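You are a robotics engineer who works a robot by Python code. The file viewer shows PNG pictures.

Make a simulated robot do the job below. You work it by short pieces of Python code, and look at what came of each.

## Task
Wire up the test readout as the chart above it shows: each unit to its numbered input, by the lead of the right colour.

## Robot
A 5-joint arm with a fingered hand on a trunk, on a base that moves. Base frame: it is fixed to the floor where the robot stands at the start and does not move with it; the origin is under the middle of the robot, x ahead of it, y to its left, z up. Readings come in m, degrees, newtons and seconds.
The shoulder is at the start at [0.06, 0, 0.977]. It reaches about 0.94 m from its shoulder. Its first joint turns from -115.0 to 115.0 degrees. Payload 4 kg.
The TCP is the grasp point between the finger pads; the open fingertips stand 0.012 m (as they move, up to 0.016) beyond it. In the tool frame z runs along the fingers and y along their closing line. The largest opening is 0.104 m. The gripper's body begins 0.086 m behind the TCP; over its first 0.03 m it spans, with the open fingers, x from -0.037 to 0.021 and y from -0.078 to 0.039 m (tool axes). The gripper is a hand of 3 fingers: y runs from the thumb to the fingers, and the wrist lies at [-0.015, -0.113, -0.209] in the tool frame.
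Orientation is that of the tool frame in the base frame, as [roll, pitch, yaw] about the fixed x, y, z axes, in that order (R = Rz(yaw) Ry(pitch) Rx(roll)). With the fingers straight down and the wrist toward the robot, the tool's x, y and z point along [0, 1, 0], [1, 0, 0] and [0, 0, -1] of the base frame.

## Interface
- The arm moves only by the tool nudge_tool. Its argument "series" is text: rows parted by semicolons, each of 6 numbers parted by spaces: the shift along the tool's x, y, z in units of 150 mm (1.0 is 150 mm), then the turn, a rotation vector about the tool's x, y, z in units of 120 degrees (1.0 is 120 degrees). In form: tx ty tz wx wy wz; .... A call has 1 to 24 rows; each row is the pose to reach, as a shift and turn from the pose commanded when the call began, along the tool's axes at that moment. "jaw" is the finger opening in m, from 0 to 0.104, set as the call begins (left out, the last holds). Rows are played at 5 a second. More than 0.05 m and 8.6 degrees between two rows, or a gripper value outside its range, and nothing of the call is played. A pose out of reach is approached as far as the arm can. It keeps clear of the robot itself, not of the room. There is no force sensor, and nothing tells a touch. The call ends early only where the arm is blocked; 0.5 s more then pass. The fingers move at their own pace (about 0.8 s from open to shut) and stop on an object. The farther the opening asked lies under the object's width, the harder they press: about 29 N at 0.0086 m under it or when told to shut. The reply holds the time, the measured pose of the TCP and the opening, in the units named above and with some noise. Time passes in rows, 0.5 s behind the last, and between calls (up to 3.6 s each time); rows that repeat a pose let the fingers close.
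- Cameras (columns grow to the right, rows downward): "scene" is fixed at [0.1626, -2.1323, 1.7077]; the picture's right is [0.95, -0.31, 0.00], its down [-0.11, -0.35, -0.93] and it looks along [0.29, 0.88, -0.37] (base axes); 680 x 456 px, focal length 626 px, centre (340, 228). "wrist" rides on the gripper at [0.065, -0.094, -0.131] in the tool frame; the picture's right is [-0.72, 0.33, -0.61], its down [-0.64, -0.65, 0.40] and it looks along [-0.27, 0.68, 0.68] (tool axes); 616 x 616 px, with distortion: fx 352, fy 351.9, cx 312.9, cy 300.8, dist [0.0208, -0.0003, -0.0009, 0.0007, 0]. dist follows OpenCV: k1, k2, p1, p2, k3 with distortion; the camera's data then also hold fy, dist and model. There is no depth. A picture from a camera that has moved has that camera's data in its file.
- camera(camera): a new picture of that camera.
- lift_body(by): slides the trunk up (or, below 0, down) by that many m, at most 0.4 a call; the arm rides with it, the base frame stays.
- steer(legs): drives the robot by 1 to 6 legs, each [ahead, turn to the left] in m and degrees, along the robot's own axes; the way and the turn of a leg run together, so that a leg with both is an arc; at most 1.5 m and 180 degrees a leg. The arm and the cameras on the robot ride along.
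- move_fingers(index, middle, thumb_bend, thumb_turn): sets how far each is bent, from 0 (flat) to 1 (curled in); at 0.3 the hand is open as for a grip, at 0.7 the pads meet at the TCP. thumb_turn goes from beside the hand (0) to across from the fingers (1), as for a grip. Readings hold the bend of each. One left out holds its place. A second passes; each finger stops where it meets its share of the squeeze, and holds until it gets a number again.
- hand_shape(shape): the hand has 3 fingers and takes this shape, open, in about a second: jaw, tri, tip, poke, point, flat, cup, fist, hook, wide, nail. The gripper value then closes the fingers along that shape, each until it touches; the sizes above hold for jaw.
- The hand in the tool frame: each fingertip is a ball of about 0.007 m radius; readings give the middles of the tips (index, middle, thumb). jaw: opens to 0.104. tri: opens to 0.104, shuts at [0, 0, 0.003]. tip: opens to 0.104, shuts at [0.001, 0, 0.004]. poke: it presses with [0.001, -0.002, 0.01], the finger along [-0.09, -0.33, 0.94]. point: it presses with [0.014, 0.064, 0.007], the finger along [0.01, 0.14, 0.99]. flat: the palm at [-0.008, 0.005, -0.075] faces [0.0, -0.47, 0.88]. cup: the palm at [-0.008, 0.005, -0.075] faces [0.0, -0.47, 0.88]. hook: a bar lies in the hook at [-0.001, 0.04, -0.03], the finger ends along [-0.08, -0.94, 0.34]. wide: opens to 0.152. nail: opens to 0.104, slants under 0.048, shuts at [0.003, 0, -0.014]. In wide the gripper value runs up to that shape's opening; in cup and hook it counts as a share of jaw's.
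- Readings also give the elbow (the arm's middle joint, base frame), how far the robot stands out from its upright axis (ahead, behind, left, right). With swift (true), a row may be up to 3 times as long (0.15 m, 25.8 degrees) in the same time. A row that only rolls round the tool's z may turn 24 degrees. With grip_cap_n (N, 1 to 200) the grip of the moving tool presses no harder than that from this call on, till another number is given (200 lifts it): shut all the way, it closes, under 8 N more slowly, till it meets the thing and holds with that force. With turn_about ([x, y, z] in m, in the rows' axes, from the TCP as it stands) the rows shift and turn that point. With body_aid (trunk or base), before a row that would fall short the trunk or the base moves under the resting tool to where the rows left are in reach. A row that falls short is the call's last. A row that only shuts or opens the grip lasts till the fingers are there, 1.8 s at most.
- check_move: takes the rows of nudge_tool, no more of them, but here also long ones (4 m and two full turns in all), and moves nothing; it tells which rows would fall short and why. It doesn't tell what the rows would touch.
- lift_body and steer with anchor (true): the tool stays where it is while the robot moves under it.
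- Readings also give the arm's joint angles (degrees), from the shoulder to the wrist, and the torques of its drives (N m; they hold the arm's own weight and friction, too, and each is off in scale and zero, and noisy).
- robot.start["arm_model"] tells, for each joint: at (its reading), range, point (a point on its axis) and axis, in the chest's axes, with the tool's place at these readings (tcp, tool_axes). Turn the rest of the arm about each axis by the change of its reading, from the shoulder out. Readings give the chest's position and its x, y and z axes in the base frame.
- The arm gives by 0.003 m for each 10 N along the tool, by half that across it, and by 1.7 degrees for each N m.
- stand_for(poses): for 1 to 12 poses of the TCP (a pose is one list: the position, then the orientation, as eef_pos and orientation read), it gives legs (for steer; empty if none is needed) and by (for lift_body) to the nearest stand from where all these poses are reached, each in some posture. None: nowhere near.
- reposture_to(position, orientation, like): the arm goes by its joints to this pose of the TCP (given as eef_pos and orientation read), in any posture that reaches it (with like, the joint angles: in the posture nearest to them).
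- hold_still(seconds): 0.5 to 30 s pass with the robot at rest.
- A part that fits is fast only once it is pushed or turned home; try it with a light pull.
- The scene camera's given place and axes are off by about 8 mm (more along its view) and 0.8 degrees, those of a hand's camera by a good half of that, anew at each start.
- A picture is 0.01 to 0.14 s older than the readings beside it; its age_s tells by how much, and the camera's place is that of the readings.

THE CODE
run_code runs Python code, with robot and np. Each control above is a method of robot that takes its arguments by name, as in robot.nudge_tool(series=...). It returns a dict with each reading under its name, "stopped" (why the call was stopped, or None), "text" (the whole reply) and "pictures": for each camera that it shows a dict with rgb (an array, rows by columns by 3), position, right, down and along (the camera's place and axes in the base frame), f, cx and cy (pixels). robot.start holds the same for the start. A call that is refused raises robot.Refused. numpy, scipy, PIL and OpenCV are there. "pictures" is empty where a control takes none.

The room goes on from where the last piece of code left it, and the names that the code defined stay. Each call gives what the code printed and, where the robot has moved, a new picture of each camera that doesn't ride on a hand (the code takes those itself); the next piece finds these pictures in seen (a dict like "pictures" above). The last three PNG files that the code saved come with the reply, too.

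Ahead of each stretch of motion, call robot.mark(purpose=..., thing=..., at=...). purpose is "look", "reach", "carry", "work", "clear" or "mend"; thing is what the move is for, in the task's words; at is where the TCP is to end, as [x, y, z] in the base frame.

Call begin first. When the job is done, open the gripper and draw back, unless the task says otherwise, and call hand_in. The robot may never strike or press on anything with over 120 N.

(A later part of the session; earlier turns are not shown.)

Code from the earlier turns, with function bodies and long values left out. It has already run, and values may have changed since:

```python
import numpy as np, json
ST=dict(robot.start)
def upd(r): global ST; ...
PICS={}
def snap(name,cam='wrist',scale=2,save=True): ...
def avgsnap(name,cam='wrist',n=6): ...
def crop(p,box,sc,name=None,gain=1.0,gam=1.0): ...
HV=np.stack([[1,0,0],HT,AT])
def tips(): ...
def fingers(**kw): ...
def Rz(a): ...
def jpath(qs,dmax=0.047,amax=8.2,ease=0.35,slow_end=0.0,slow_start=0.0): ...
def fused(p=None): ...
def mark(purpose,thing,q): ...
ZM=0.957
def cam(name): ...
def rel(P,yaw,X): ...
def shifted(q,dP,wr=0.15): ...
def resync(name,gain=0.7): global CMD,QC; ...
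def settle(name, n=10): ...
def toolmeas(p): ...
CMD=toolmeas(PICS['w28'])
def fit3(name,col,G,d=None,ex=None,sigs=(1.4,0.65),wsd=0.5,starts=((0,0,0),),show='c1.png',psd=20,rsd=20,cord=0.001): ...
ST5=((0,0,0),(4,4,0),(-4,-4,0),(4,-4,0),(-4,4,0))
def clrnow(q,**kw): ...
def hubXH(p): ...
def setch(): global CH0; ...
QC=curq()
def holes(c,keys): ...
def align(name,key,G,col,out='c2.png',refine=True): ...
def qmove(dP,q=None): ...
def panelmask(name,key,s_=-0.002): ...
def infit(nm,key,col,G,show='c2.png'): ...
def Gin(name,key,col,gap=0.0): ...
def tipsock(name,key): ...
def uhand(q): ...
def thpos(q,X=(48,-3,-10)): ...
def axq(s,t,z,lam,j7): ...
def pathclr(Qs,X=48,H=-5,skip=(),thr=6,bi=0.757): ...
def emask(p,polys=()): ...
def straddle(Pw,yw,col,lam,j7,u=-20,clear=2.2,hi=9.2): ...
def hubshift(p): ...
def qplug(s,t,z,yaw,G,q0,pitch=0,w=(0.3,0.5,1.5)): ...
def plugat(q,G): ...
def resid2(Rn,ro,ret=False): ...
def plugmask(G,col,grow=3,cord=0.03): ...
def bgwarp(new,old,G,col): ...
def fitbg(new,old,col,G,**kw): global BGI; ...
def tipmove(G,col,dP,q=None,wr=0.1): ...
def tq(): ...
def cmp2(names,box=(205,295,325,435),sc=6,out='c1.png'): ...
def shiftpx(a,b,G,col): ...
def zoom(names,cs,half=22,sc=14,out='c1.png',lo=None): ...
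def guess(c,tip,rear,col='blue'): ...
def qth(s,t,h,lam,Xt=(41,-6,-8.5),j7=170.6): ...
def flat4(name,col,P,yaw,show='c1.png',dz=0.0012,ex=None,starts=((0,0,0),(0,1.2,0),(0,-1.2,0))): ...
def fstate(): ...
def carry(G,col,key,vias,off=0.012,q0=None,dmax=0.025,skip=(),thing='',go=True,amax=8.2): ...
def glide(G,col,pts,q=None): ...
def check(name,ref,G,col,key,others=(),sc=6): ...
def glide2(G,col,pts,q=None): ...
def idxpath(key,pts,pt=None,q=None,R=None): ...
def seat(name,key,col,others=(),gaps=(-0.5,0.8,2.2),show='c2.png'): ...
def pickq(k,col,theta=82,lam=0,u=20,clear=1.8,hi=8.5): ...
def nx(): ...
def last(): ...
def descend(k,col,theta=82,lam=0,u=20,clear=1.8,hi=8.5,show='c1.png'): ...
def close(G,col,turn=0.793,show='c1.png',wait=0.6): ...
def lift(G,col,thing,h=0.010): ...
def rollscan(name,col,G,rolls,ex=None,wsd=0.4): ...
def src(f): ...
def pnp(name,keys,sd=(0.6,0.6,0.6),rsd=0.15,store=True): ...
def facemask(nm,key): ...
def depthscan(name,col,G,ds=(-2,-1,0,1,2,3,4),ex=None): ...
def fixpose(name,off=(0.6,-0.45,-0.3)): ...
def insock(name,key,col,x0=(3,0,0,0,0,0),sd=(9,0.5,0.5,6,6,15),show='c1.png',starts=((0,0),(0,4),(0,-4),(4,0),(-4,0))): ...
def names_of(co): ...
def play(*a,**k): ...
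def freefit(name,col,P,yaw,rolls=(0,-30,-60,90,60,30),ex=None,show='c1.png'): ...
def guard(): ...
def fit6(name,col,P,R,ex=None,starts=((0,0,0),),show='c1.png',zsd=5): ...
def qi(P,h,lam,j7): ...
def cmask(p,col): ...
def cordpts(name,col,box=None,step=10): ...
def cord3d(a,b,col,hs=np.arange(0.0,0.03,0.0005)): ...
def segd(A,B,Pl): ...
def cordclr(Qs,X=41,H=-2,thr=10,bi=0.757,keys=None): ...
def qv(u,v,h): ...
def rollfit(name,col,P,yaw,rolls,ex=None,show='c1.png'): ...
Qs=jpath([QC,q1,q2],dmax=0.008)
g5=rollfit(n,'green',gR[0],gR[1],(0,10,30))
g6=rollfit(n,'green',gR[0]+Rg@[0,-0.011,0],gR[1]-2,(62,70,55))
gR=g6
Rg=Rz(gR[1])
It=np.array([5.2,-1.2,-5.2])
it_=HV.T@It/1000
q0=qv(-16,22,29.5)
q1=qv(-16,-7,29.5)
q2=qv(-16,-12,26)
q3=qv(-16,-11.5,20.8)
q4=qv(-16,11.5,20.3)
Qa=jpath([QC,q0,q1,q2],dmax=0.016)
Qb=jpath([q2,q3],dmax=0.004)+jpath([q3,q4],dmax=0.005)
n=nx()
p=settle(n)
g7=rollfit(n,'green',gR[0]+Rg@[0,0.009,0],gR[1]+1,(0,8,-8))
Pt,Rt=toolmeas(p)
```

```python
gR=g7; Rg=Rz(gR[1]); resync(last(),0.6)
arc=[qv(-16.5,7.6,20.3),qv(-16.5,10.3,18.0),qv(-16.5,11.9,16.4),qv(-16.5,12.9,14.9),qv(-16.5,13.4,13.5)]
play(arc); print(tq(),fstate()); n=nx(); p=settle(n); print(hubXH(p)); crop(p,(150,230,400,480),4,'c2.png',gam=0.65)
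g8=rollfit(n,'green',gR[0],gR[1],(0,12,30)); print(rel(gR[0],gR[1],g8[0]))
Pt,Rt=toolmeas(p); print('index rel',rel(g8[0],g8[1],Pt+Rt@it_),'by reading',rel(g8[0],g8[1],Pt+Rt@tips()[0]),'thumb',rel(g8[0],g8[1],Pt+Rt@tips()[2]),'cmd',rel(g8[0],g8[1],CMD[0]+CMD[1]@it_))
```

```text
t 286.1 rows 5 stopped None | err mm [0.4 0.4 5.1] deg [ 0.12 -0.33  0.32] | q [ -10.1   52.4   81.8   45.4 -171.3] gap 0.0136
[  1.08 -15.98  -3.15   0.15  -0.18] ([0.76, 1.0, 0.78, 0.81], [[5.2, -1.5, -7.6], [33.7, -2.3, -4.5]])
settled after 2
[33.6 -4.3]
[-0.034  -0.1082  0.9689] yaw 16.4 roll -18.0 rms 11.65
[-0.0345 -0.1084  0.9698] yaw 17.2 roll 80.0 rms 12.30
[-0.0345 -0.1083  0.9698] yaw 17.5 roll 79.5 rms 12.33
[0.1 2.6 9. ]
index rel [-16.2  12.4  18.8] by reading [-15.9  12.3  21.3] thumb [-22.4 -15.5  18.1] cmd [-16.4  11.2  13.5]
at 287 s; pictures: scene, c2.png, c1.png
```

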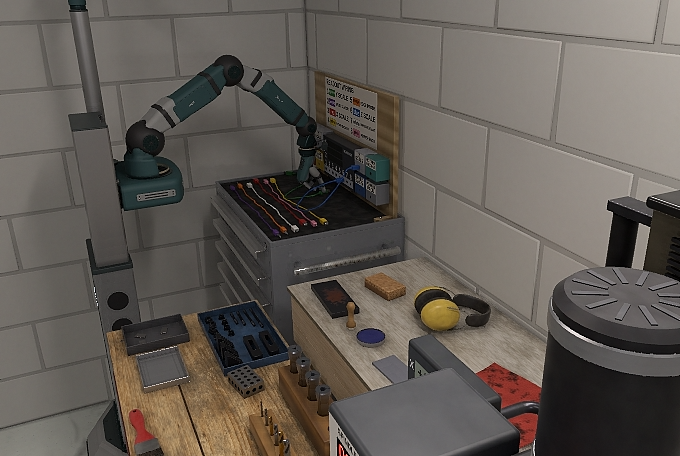

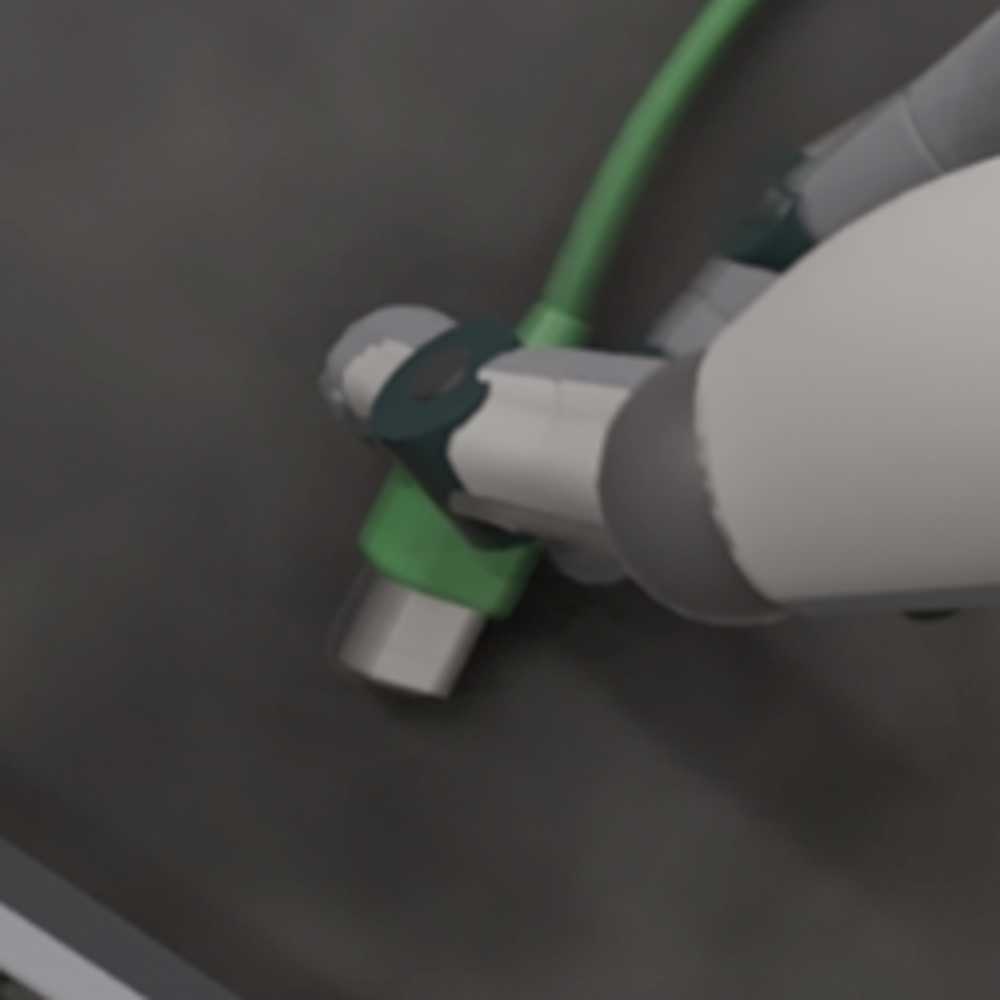

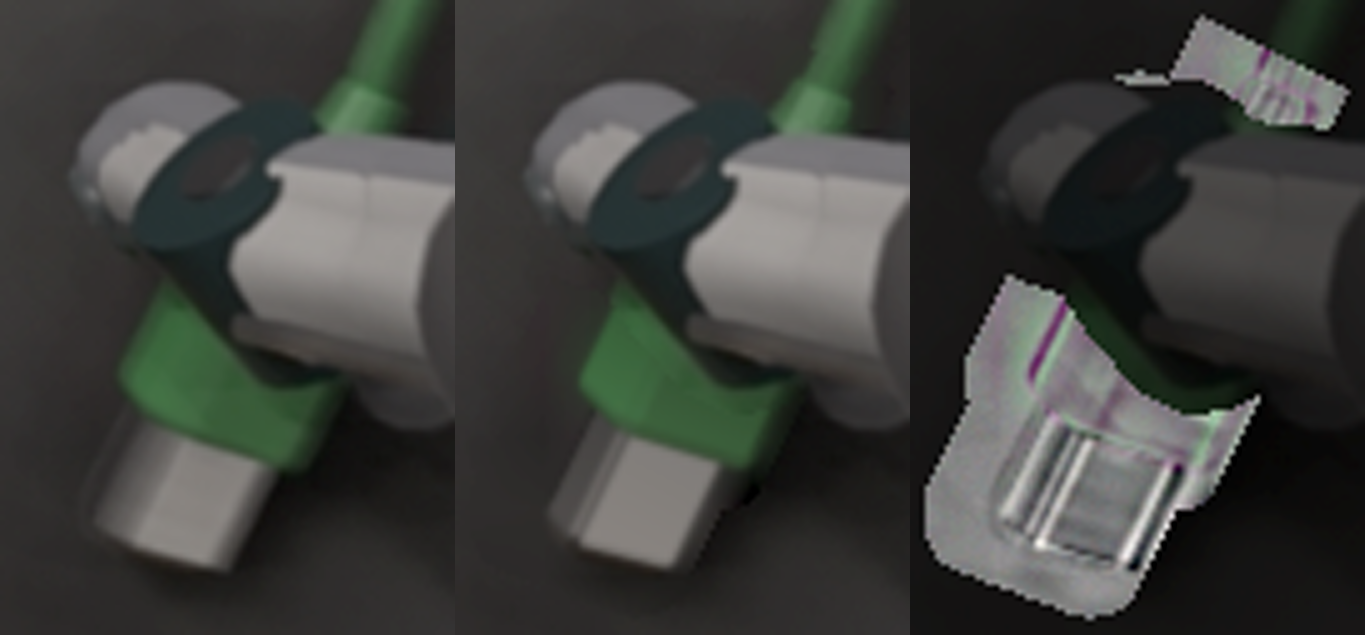

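```python
def look(col,g,rolls=(0,12,30,60,-15),fit=True):
    n=nx(); p=settle(n); print(n,'t',p['st']['time_s'] if 'time_s' in p['st'] else None,tq(),fstate(),hubXH(p)); crop(p,(150,230,400,480),4,'c2.png',gam=0.65)
    g8=rollfit(n,col,g[0],g[1],rolls); print('moved',rel(g[0],g[1],g8[0])); Pt,Rt=toolmeas(p); tp_=np.array(p['st']['fingertips'])
    print('index rel',rel(g8[0],g8[1],Pt+Rt@it_),'by reading',rel(g8[0],g8[1],Pt+Rt@tp_[0]),'thumb',rel(g8[0],g8[1],Pt+Rt@tp_[2]),'cmd',rel(g8[0],g8[1],CMD[0]+CMD[1]@it_)); return g8
g8=look('green',gR); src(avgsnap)
```

```text
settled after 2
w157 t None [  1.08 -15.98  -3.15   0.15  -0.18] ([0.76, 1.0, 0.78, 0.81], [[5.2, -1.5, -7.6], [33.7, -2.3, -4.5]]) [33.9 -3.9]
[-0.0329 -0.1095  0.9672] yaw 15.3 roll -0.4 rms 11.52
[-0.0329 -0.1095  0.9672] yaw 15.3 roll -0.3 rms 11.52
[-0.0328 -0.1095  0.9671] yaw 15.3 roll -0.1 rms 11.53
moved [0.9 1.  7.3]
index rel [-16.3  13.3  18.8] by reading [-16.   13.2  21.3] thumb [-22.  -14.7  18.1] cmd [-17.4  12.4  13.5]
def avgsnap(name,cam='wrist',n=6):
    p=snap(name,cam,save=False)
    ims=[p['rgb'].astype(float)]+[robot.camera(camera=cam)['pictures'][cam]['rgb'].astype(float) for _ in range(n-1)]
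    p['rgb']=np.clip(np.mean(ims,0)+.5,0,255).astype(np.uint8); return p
at 288 s; pictures: c2.png, c1.png
```

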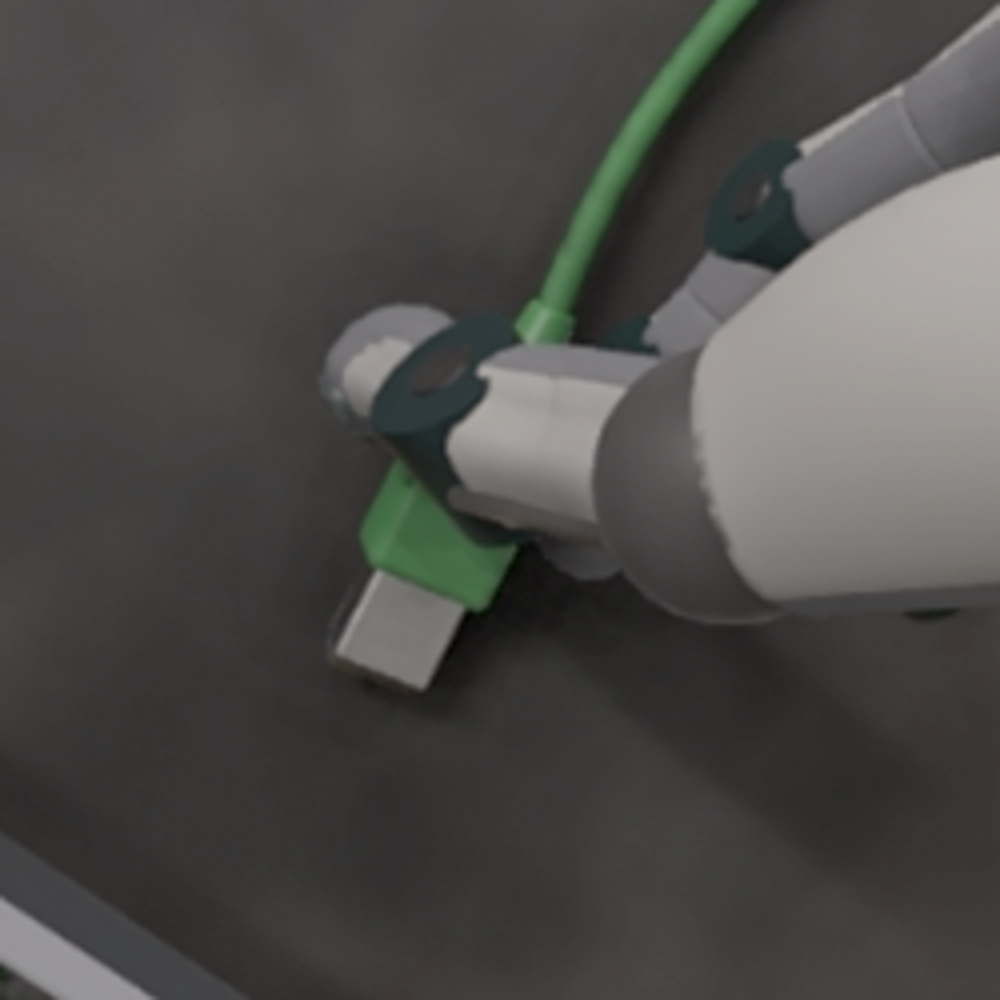

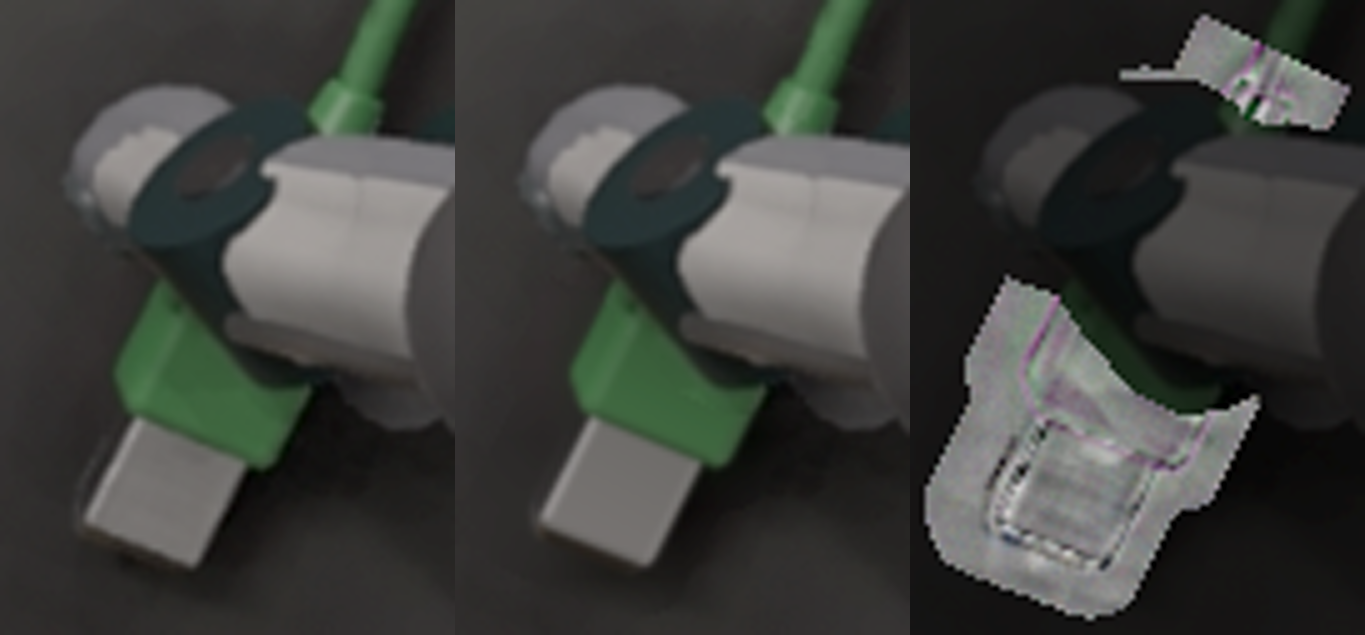

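```python
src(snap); r=robot.camera(camera='wrist'); print(r.keys()); print(r['text']); print(r['pictures']['wrist']['position'], PICS[last()]['position'], cam(last())['position'])
```

```text
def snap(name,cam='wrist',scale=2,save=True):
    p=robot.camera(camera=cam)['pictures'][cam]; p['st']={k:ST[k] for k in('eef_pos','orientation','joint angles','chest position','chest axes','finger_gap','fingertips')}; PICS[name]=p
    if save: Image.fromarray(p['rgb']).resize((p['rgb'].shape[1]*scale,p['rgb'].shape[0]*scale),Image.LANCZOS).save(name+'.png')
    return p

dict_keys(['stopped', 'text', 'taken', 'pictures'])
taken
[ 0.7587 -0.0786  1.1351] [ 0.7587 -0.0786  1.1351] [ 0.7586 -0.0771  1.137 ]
at 288 s; pictures: none, as the robot has not moved
```

```python
upd(robot.hold_still(seconds=0.5)); g8=look('green',gR,rolls=(0,12)); cmp2(['w155',last()],out='c3.png',box=(195,270,345,435),sc=5)
```

```text
settled after 11
w158 t None [  3.83 -13.78  -1.95   0.32   0.01] ([0.75, 1.0, 0.78, 0.79], [[3.9, -1.1, -5.1], [33.7, -2.3, -4.5]]) [34.5 -3.5]
[-0.0321 -0.1116  0.9672] yaw 14.1 roll 0.9 rms 11.50
[-0.0321 -0.1116  0.9673] yaw 14.1 roll 1.1 rms 11.50
moved [ 1.1 -1.3  7.3]
index rel [-17.6  15.   17.8] by reading [-17.4  16.2  17.7] thumb [-22.7 -13.1  17.1] cmd [-17.9  14.3  13.5]
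at 289 s; pictures: scene, c2.png, c1.png, c3.png
```

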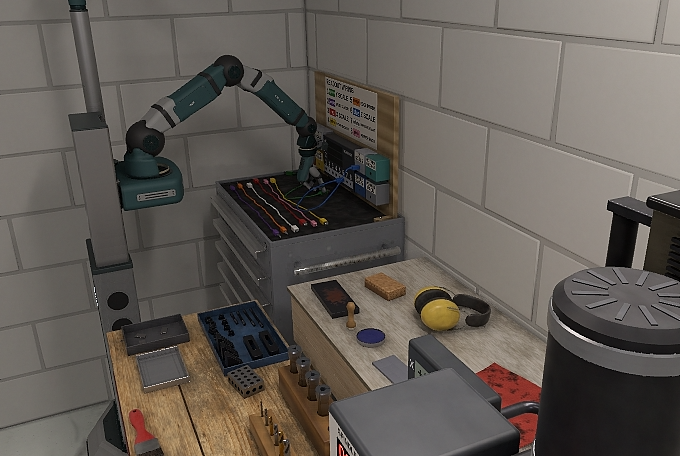

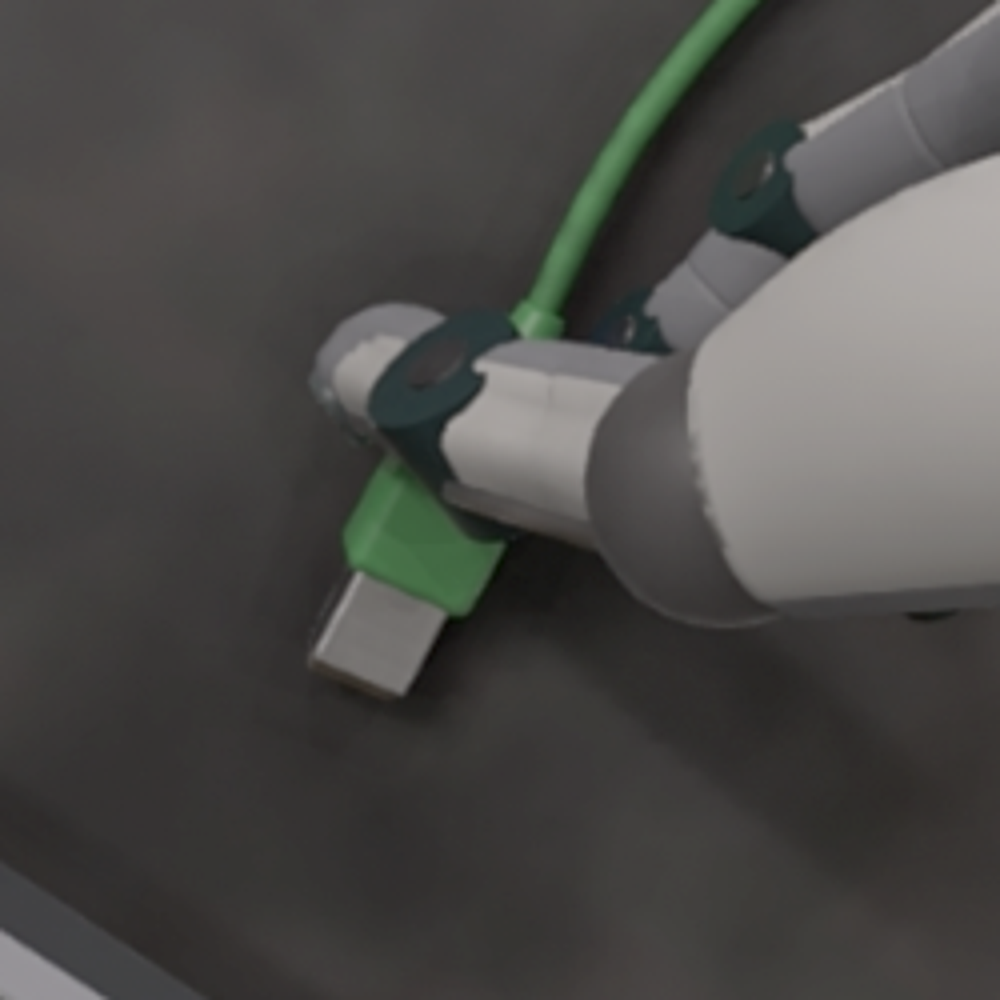

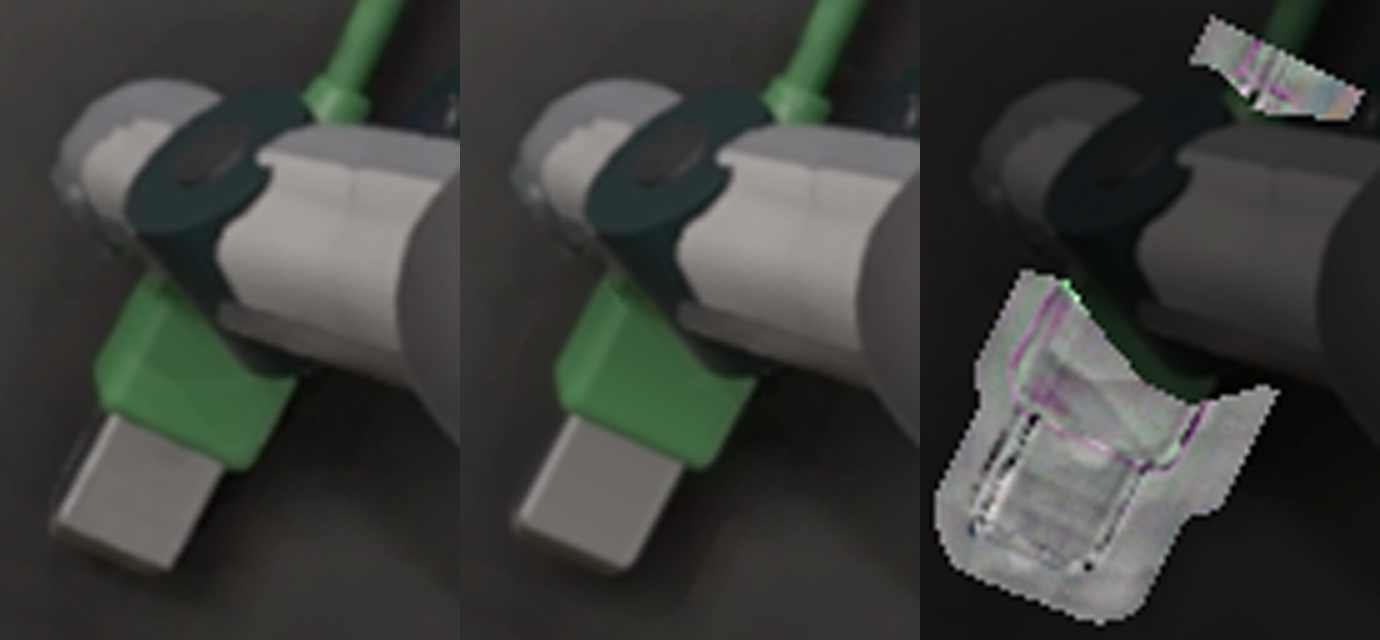

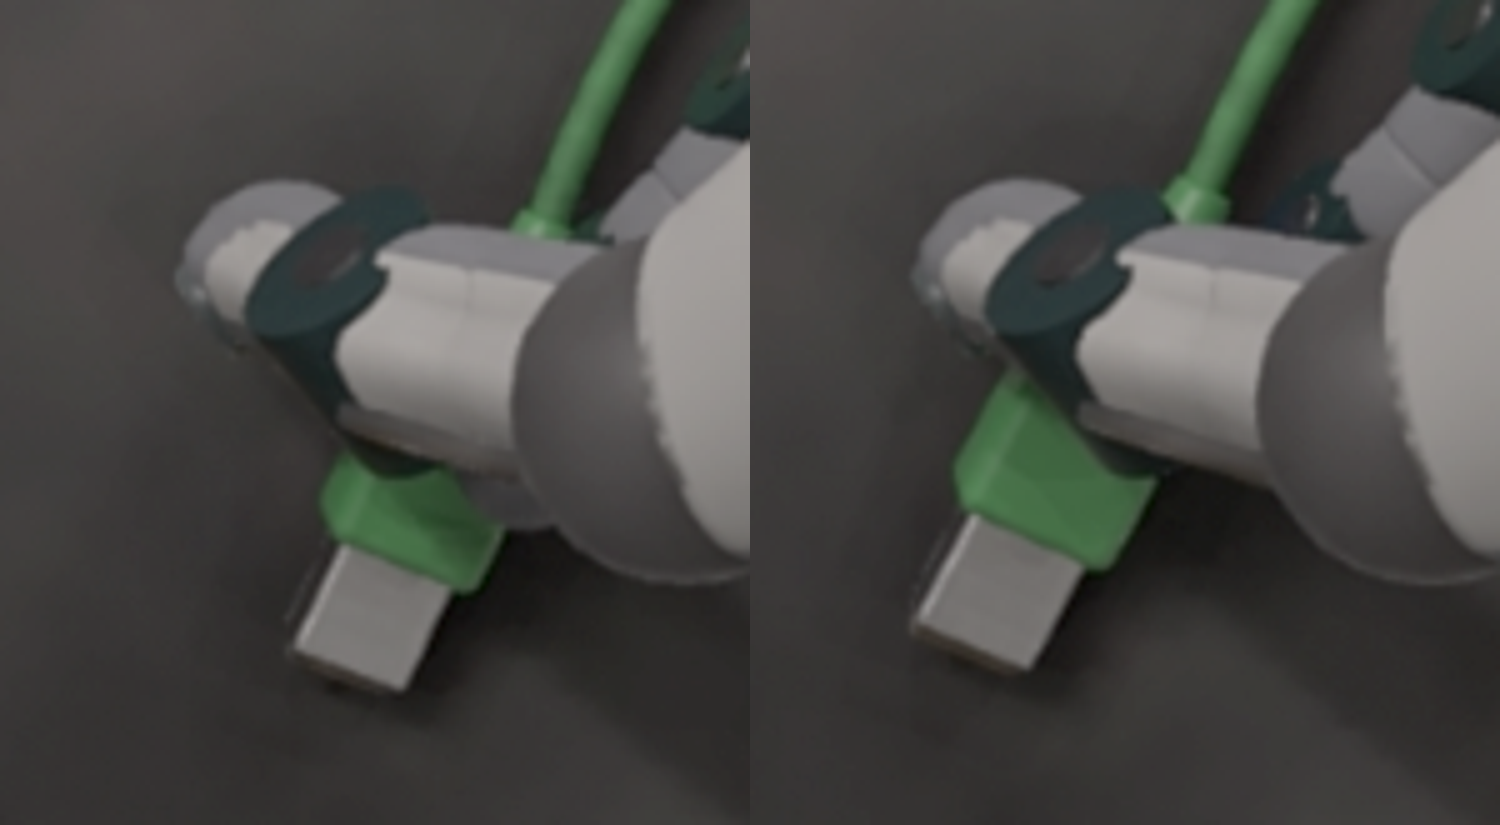

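```python
upd(robot.hold_still(seconds=0.5)); print(ST['text']); prev=last(); g8=look('green',g8,rolls=(0,12)); cmp2([prev,last()],out='c3.png',box=(195,270,345,435),sc=5)
```

```text
time_s: 289.9
eef_pos: [0.753, -0.016, 0.968]
orientation: [-143.0, 0.0, -82.5]
finger_gap: 0.0163
shape: fingers
bend: [0.75, 1.0, 0.66, 0.78]
fingertips: [[0.0035, -0.0062, -0.0037], [-0.0101, -0.0074, -0.0573], [0.0363, -0.0067, -0.003]]
joint angles: [-10.0, 52.8, 0.0, 81.8, 0.0, 45.3, -171.3]
joint torques: [1.14, -22.3, -1.21, -6.65, -0.11, -0.36, -0.17]
elbow: [0.4482, -0.082, 1.426]
trunk travel left (down, up): [-0.764, 0.226]
robot x, y, heading: [0.1106, -0.1699, 6.6]
stands out: [0.675, 0.286, 0.326, 0.326]
chest position: [0.1073, -0.1734, 1.2507]
chest axes: [[0.9941, 0.1088, -0.0003], [-0.1088, 0.9941, -0.0002], [0.0002, 0.0003, 1.0]]
settled after 6
w159 t None [  1.14 -22.3   -6.65  -0.36  -0.17] ([0.75, 1.0, 0.66, 0.78], [[3.5, -2.7, -6.7], [36.3, -3.5, -6.4]]) [34.5 -4.5]
[-0.0319 -0.1108  0.9681] yaw 12.6 roll 9.3 rms 11.04
[-0.0319 -0.1108  0.9681] yaw 12.6 roll 9.3 rms 11.04
moved [0.3 0.7 8.2]
index rel [-19.   13.   13.4] by reading [-17.2  14.4  14.9] thumb [-22.8 -17.9  14.6] cmd [-18.6  13.1  13.5]
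at 290 s; pictures: scene, c2.png, c1.png, c3.png
```

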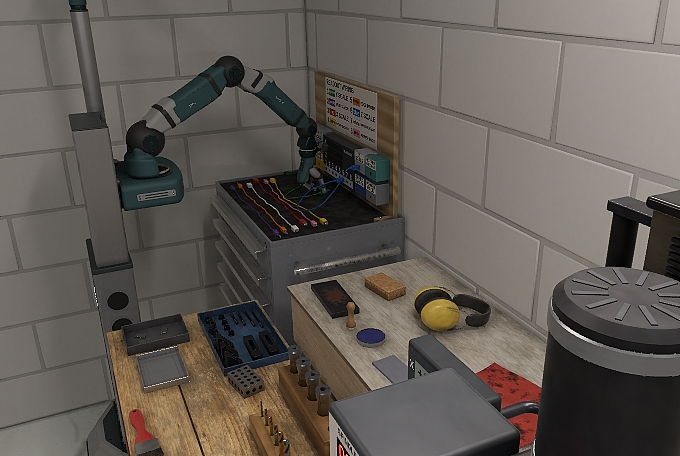

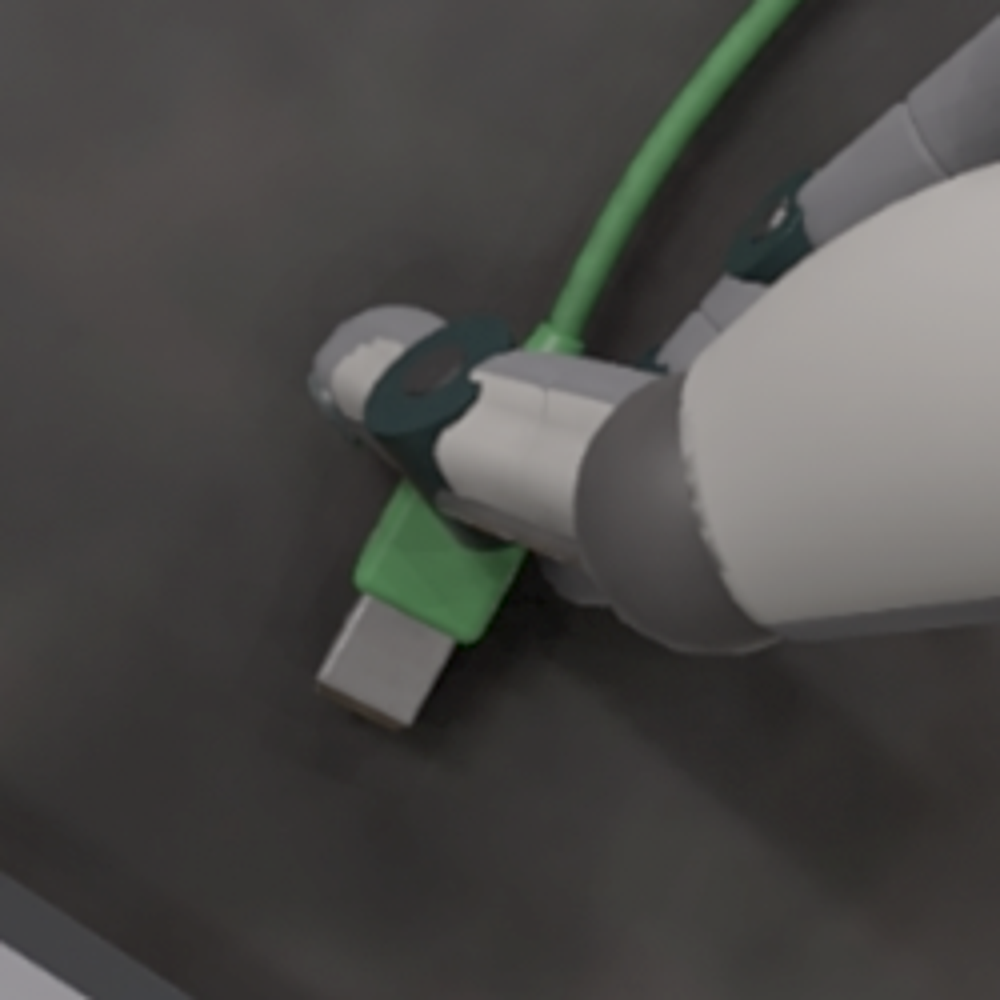

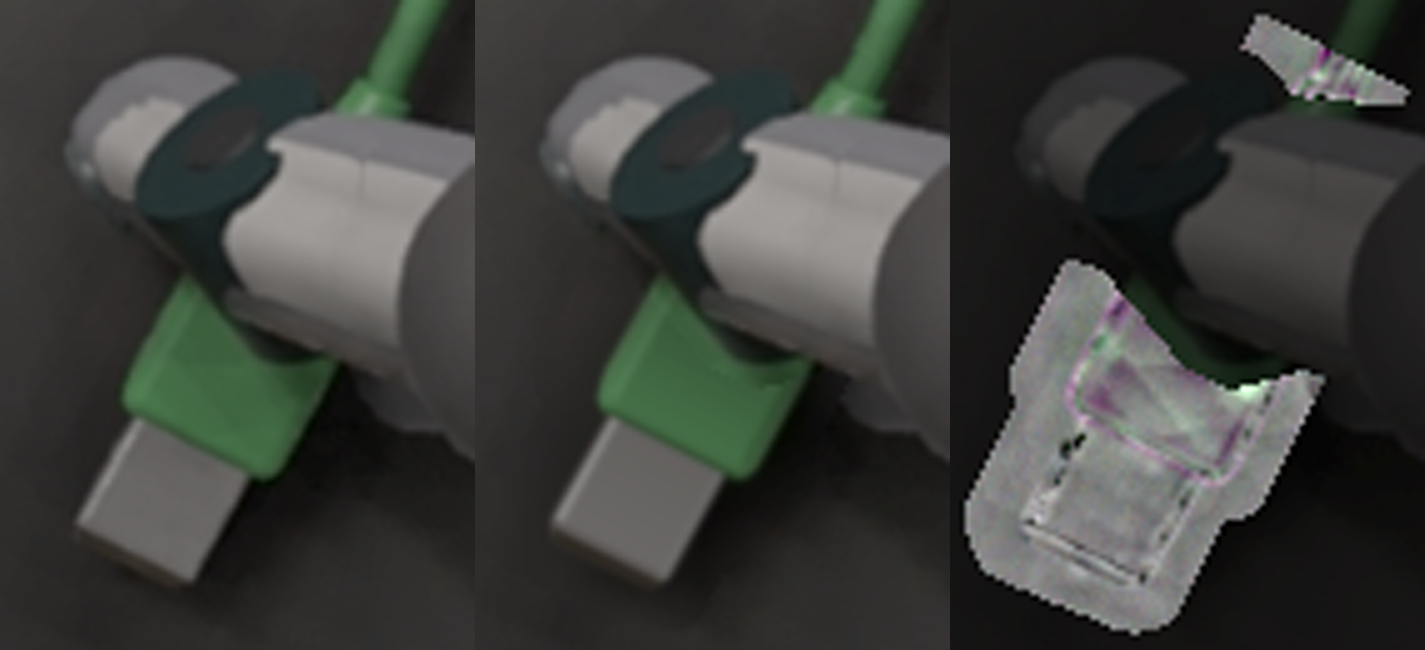

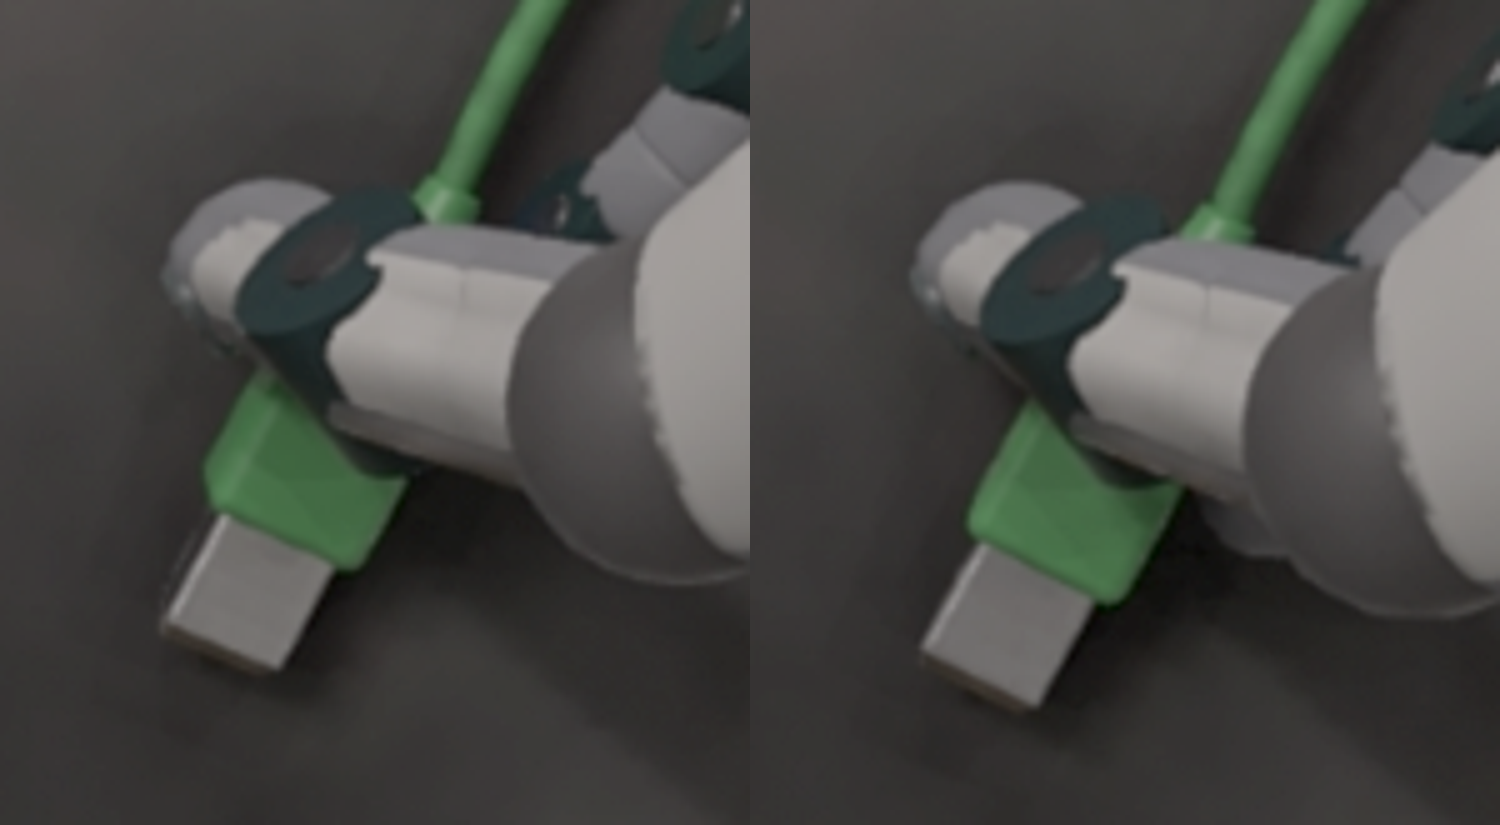

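```python
gR=g8; Rg=Rz(gR[1]); It=np.array([5.0,-1.5,-5.6]); it_=HV.T@It/1000
arc=[qv(-18.4,13.7,12.0),qv(-18.4,14.3,10.4),qv(-18.4,14.7,8.9)]; mark('reach','green lead plug',arc[-1])
play(arc,hold=1); prev=last(); g8=look('green',gR,rolls=(0,12))
```

```text
t 291.5 rows 4 stopped None | err mm [ 0.5 -1.2  0.6] deg [ 0.01 -0.04  0.03] | q [ -10.1   53.3   81.8   44.8 -171.2] gap 0.0157
w160 t None [  1.15 -22.14  -5.84  -0.1   -0.21] ([0.75, 1.0, 0.75, 0.81], [[5.9, -1.9, -5.4], [35.7, 1.2, -5.0]]) [34.9 -3.5]
[-0.032  -0.1138  0.9675] yaw 4.9 roll -3.7 rms 10.91
[-0.0327 -0.1117  0.9699] yaw 8.1 roll 34.7 rms 14.07
moved [-0.8 -2.9  7.6]
index rel [-19.6  14.2   9.4] by reading [-19.3  13.3   9.3] thumb [-24.2 -16.3   8.9] cmd [-19.8  15.1   8.9]
at 291 s; pictures: scene, c2.png, c1.png
```

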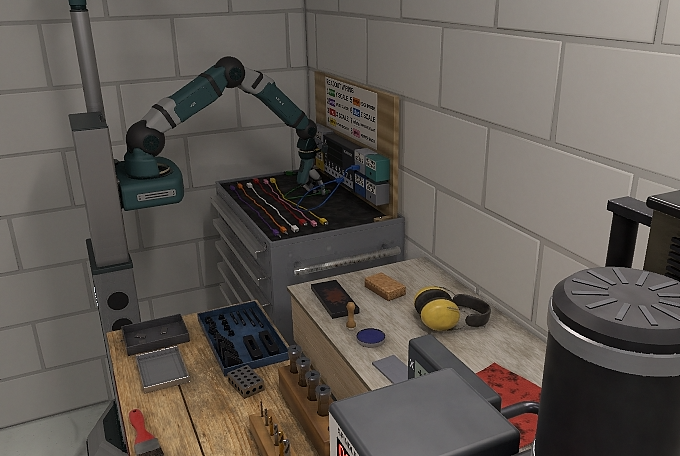

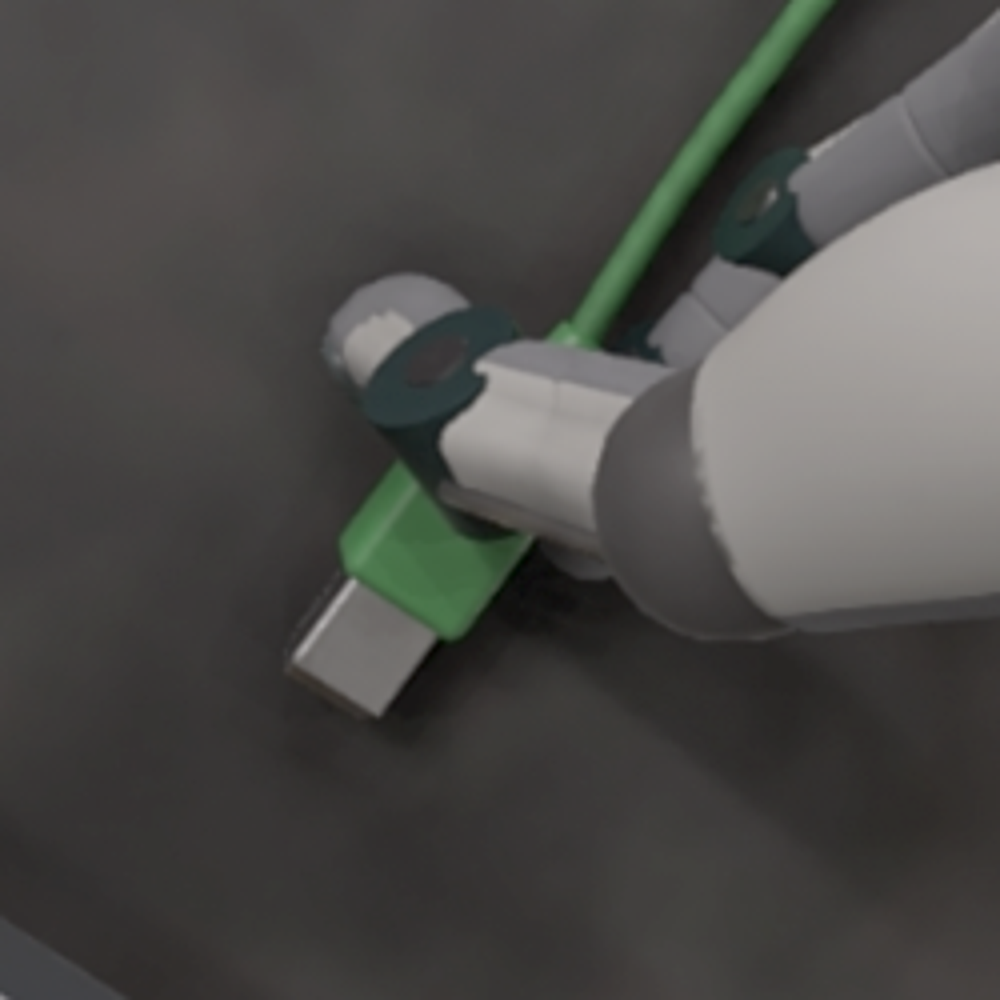

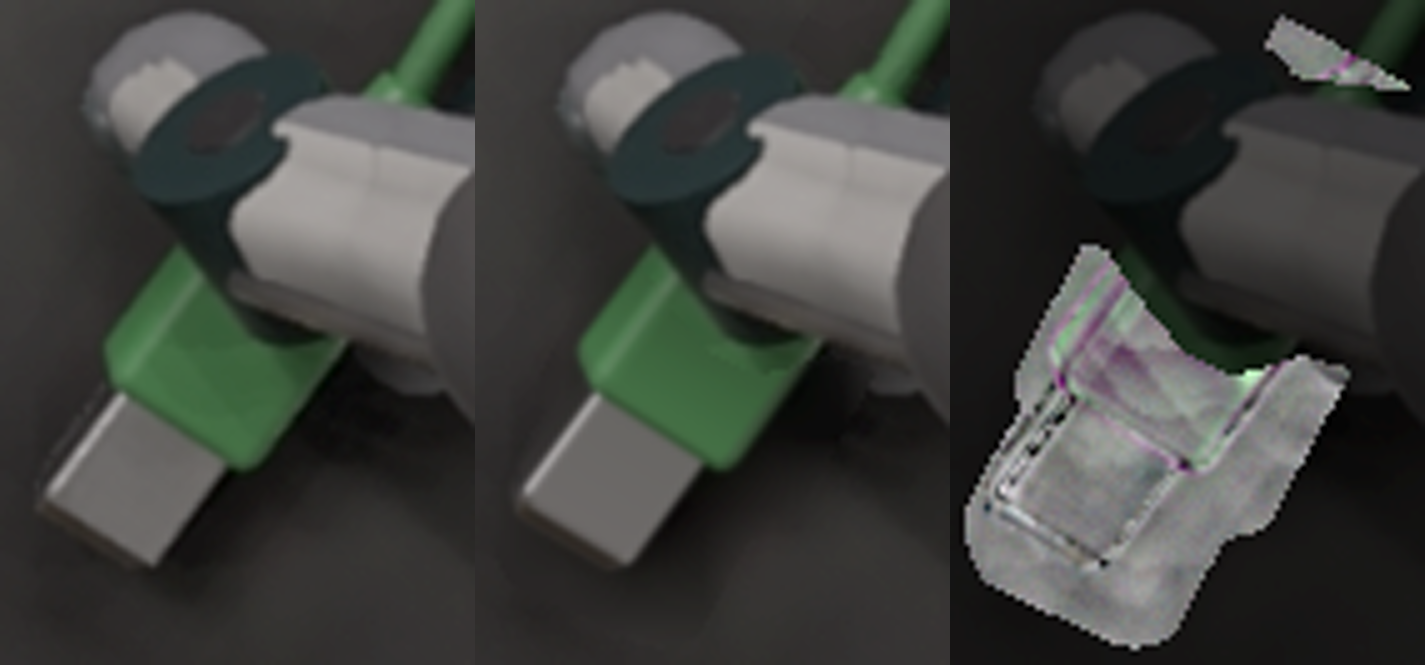

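```python
play([shifted(QC,[0,0,-0.0009])],quiet=True)
Pt,Rt=fused(); G=(Rt.T@(np.array([g8[0][0],g8[0][1],ZM+0.0073])-Pt),Rt.T@Rz(g8[1]))
fingers(thumb_turn=0.785); upd(robot.hold_still(seconds=0.6)); print(fstate(),tq()); n=nx(); p=settle(n); print(hubXH(p)); G=fit3(n,'green',G,starts=ST5[:3])
```

```text
bend [0.74, 1.0, 0.81, 0.85] stopped None gap 0.014 
 tips tool [[4.2, -3.0, -3.1], [-10.1, -7.4, -57.3], [32.6, 1.1, -4.7]] 
 XHD [[4.2, -0.5, -4.3], [-10.1, 28.6, -50.2], [32.6, 3.7, -3.1]]
([0.75, 1.0, 0.71, 0.83], [[5.3, -1.9, -6.2], [34.7, -1.3, -6.6]]) [  1.47 -22.22  -6.5   -0.41  -0.18]
settled after 6
[ 36.6 -11. ]
fit3 [-3.1  1.2 -0.2 18.7 20.1  8.2] sd [0.1 0.1 0.4 1.3 0.4 0.2] rms 15.33 [(np.float64(15.33), [17.4, 20.1, 8.8]), (np.float64(15.33), [18.2, 20.4, 8.5])]
theta 78.2 nose down 20.2 left side down -17.5 front XHD [ 14.2 -17.4   3. ] index [-15.7  12.5  -0. ] thumb [-22.  -15.2   7.4]
at 294 s; pictures: scene, c1.png
```

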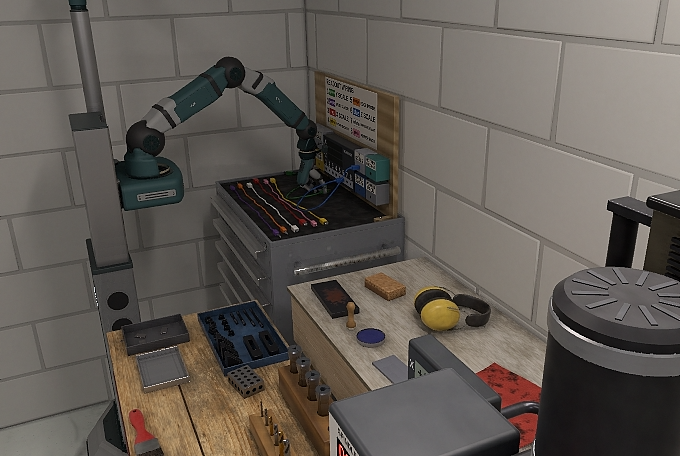

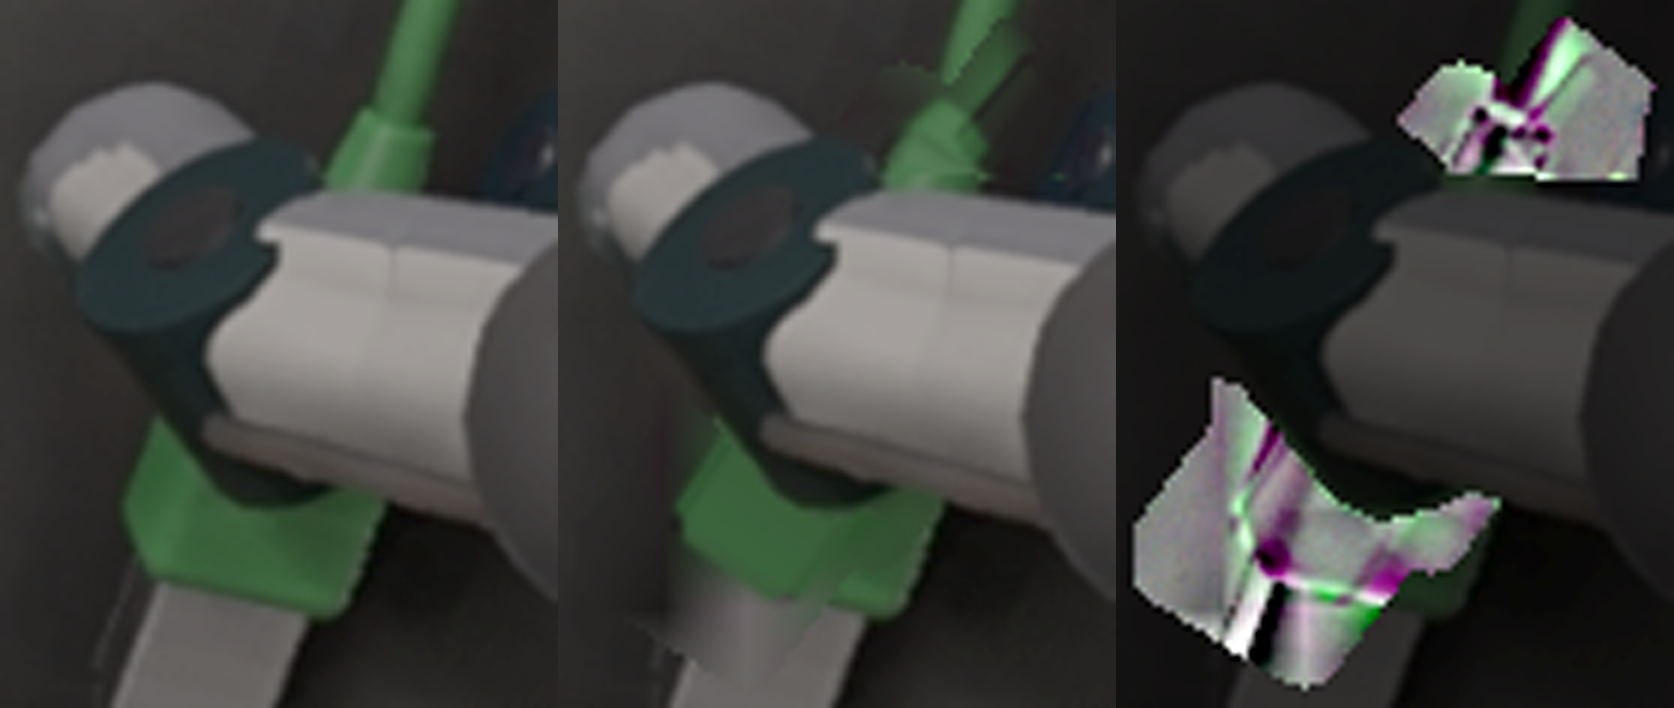

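```python
prev=last(); upd(robot.hold_still(seconds=0.5)); g9=look('green',(g8[0]+Rz(g8[1])@[0,0.008,0],g8[1]+22),rolls=(0,10,-8)); cmp2(['w160',prev,last()],out='c3.png',box=(195,290,325,435),sc=4.5)
```

```text
settled after 2
w162 t None [  0.39 -20.51  -4.84  -0.02  -0.25] ([0.75, 1.0, 0.68, 0.8], [[5.0, 0.4, -3.8], [36.2, 0.3, -7.5]]) [33.4 -7.1]
[-0.0328 -0.1099  0.9675] yaw 12.4 roll -3.5 rms 11.73
[-0.0332 -0.1105  0.9702] yaw 14.3 roll -40.7 rms 12.85
[-0.0335 -0.1104  0.9704] yaw 15.4 roll -48.1 rms 13.03
moved [-1.9 -3.6  7.6]
index rel [-18.3  12.5  10. ] by reading [-20.2  12.8   8.2] thumb [-26.  -17.8  11.9] cmd [-17.8  13.5   8. ]
at 295 s; pictures: scene, c2.png, c1.png, c3.png
```

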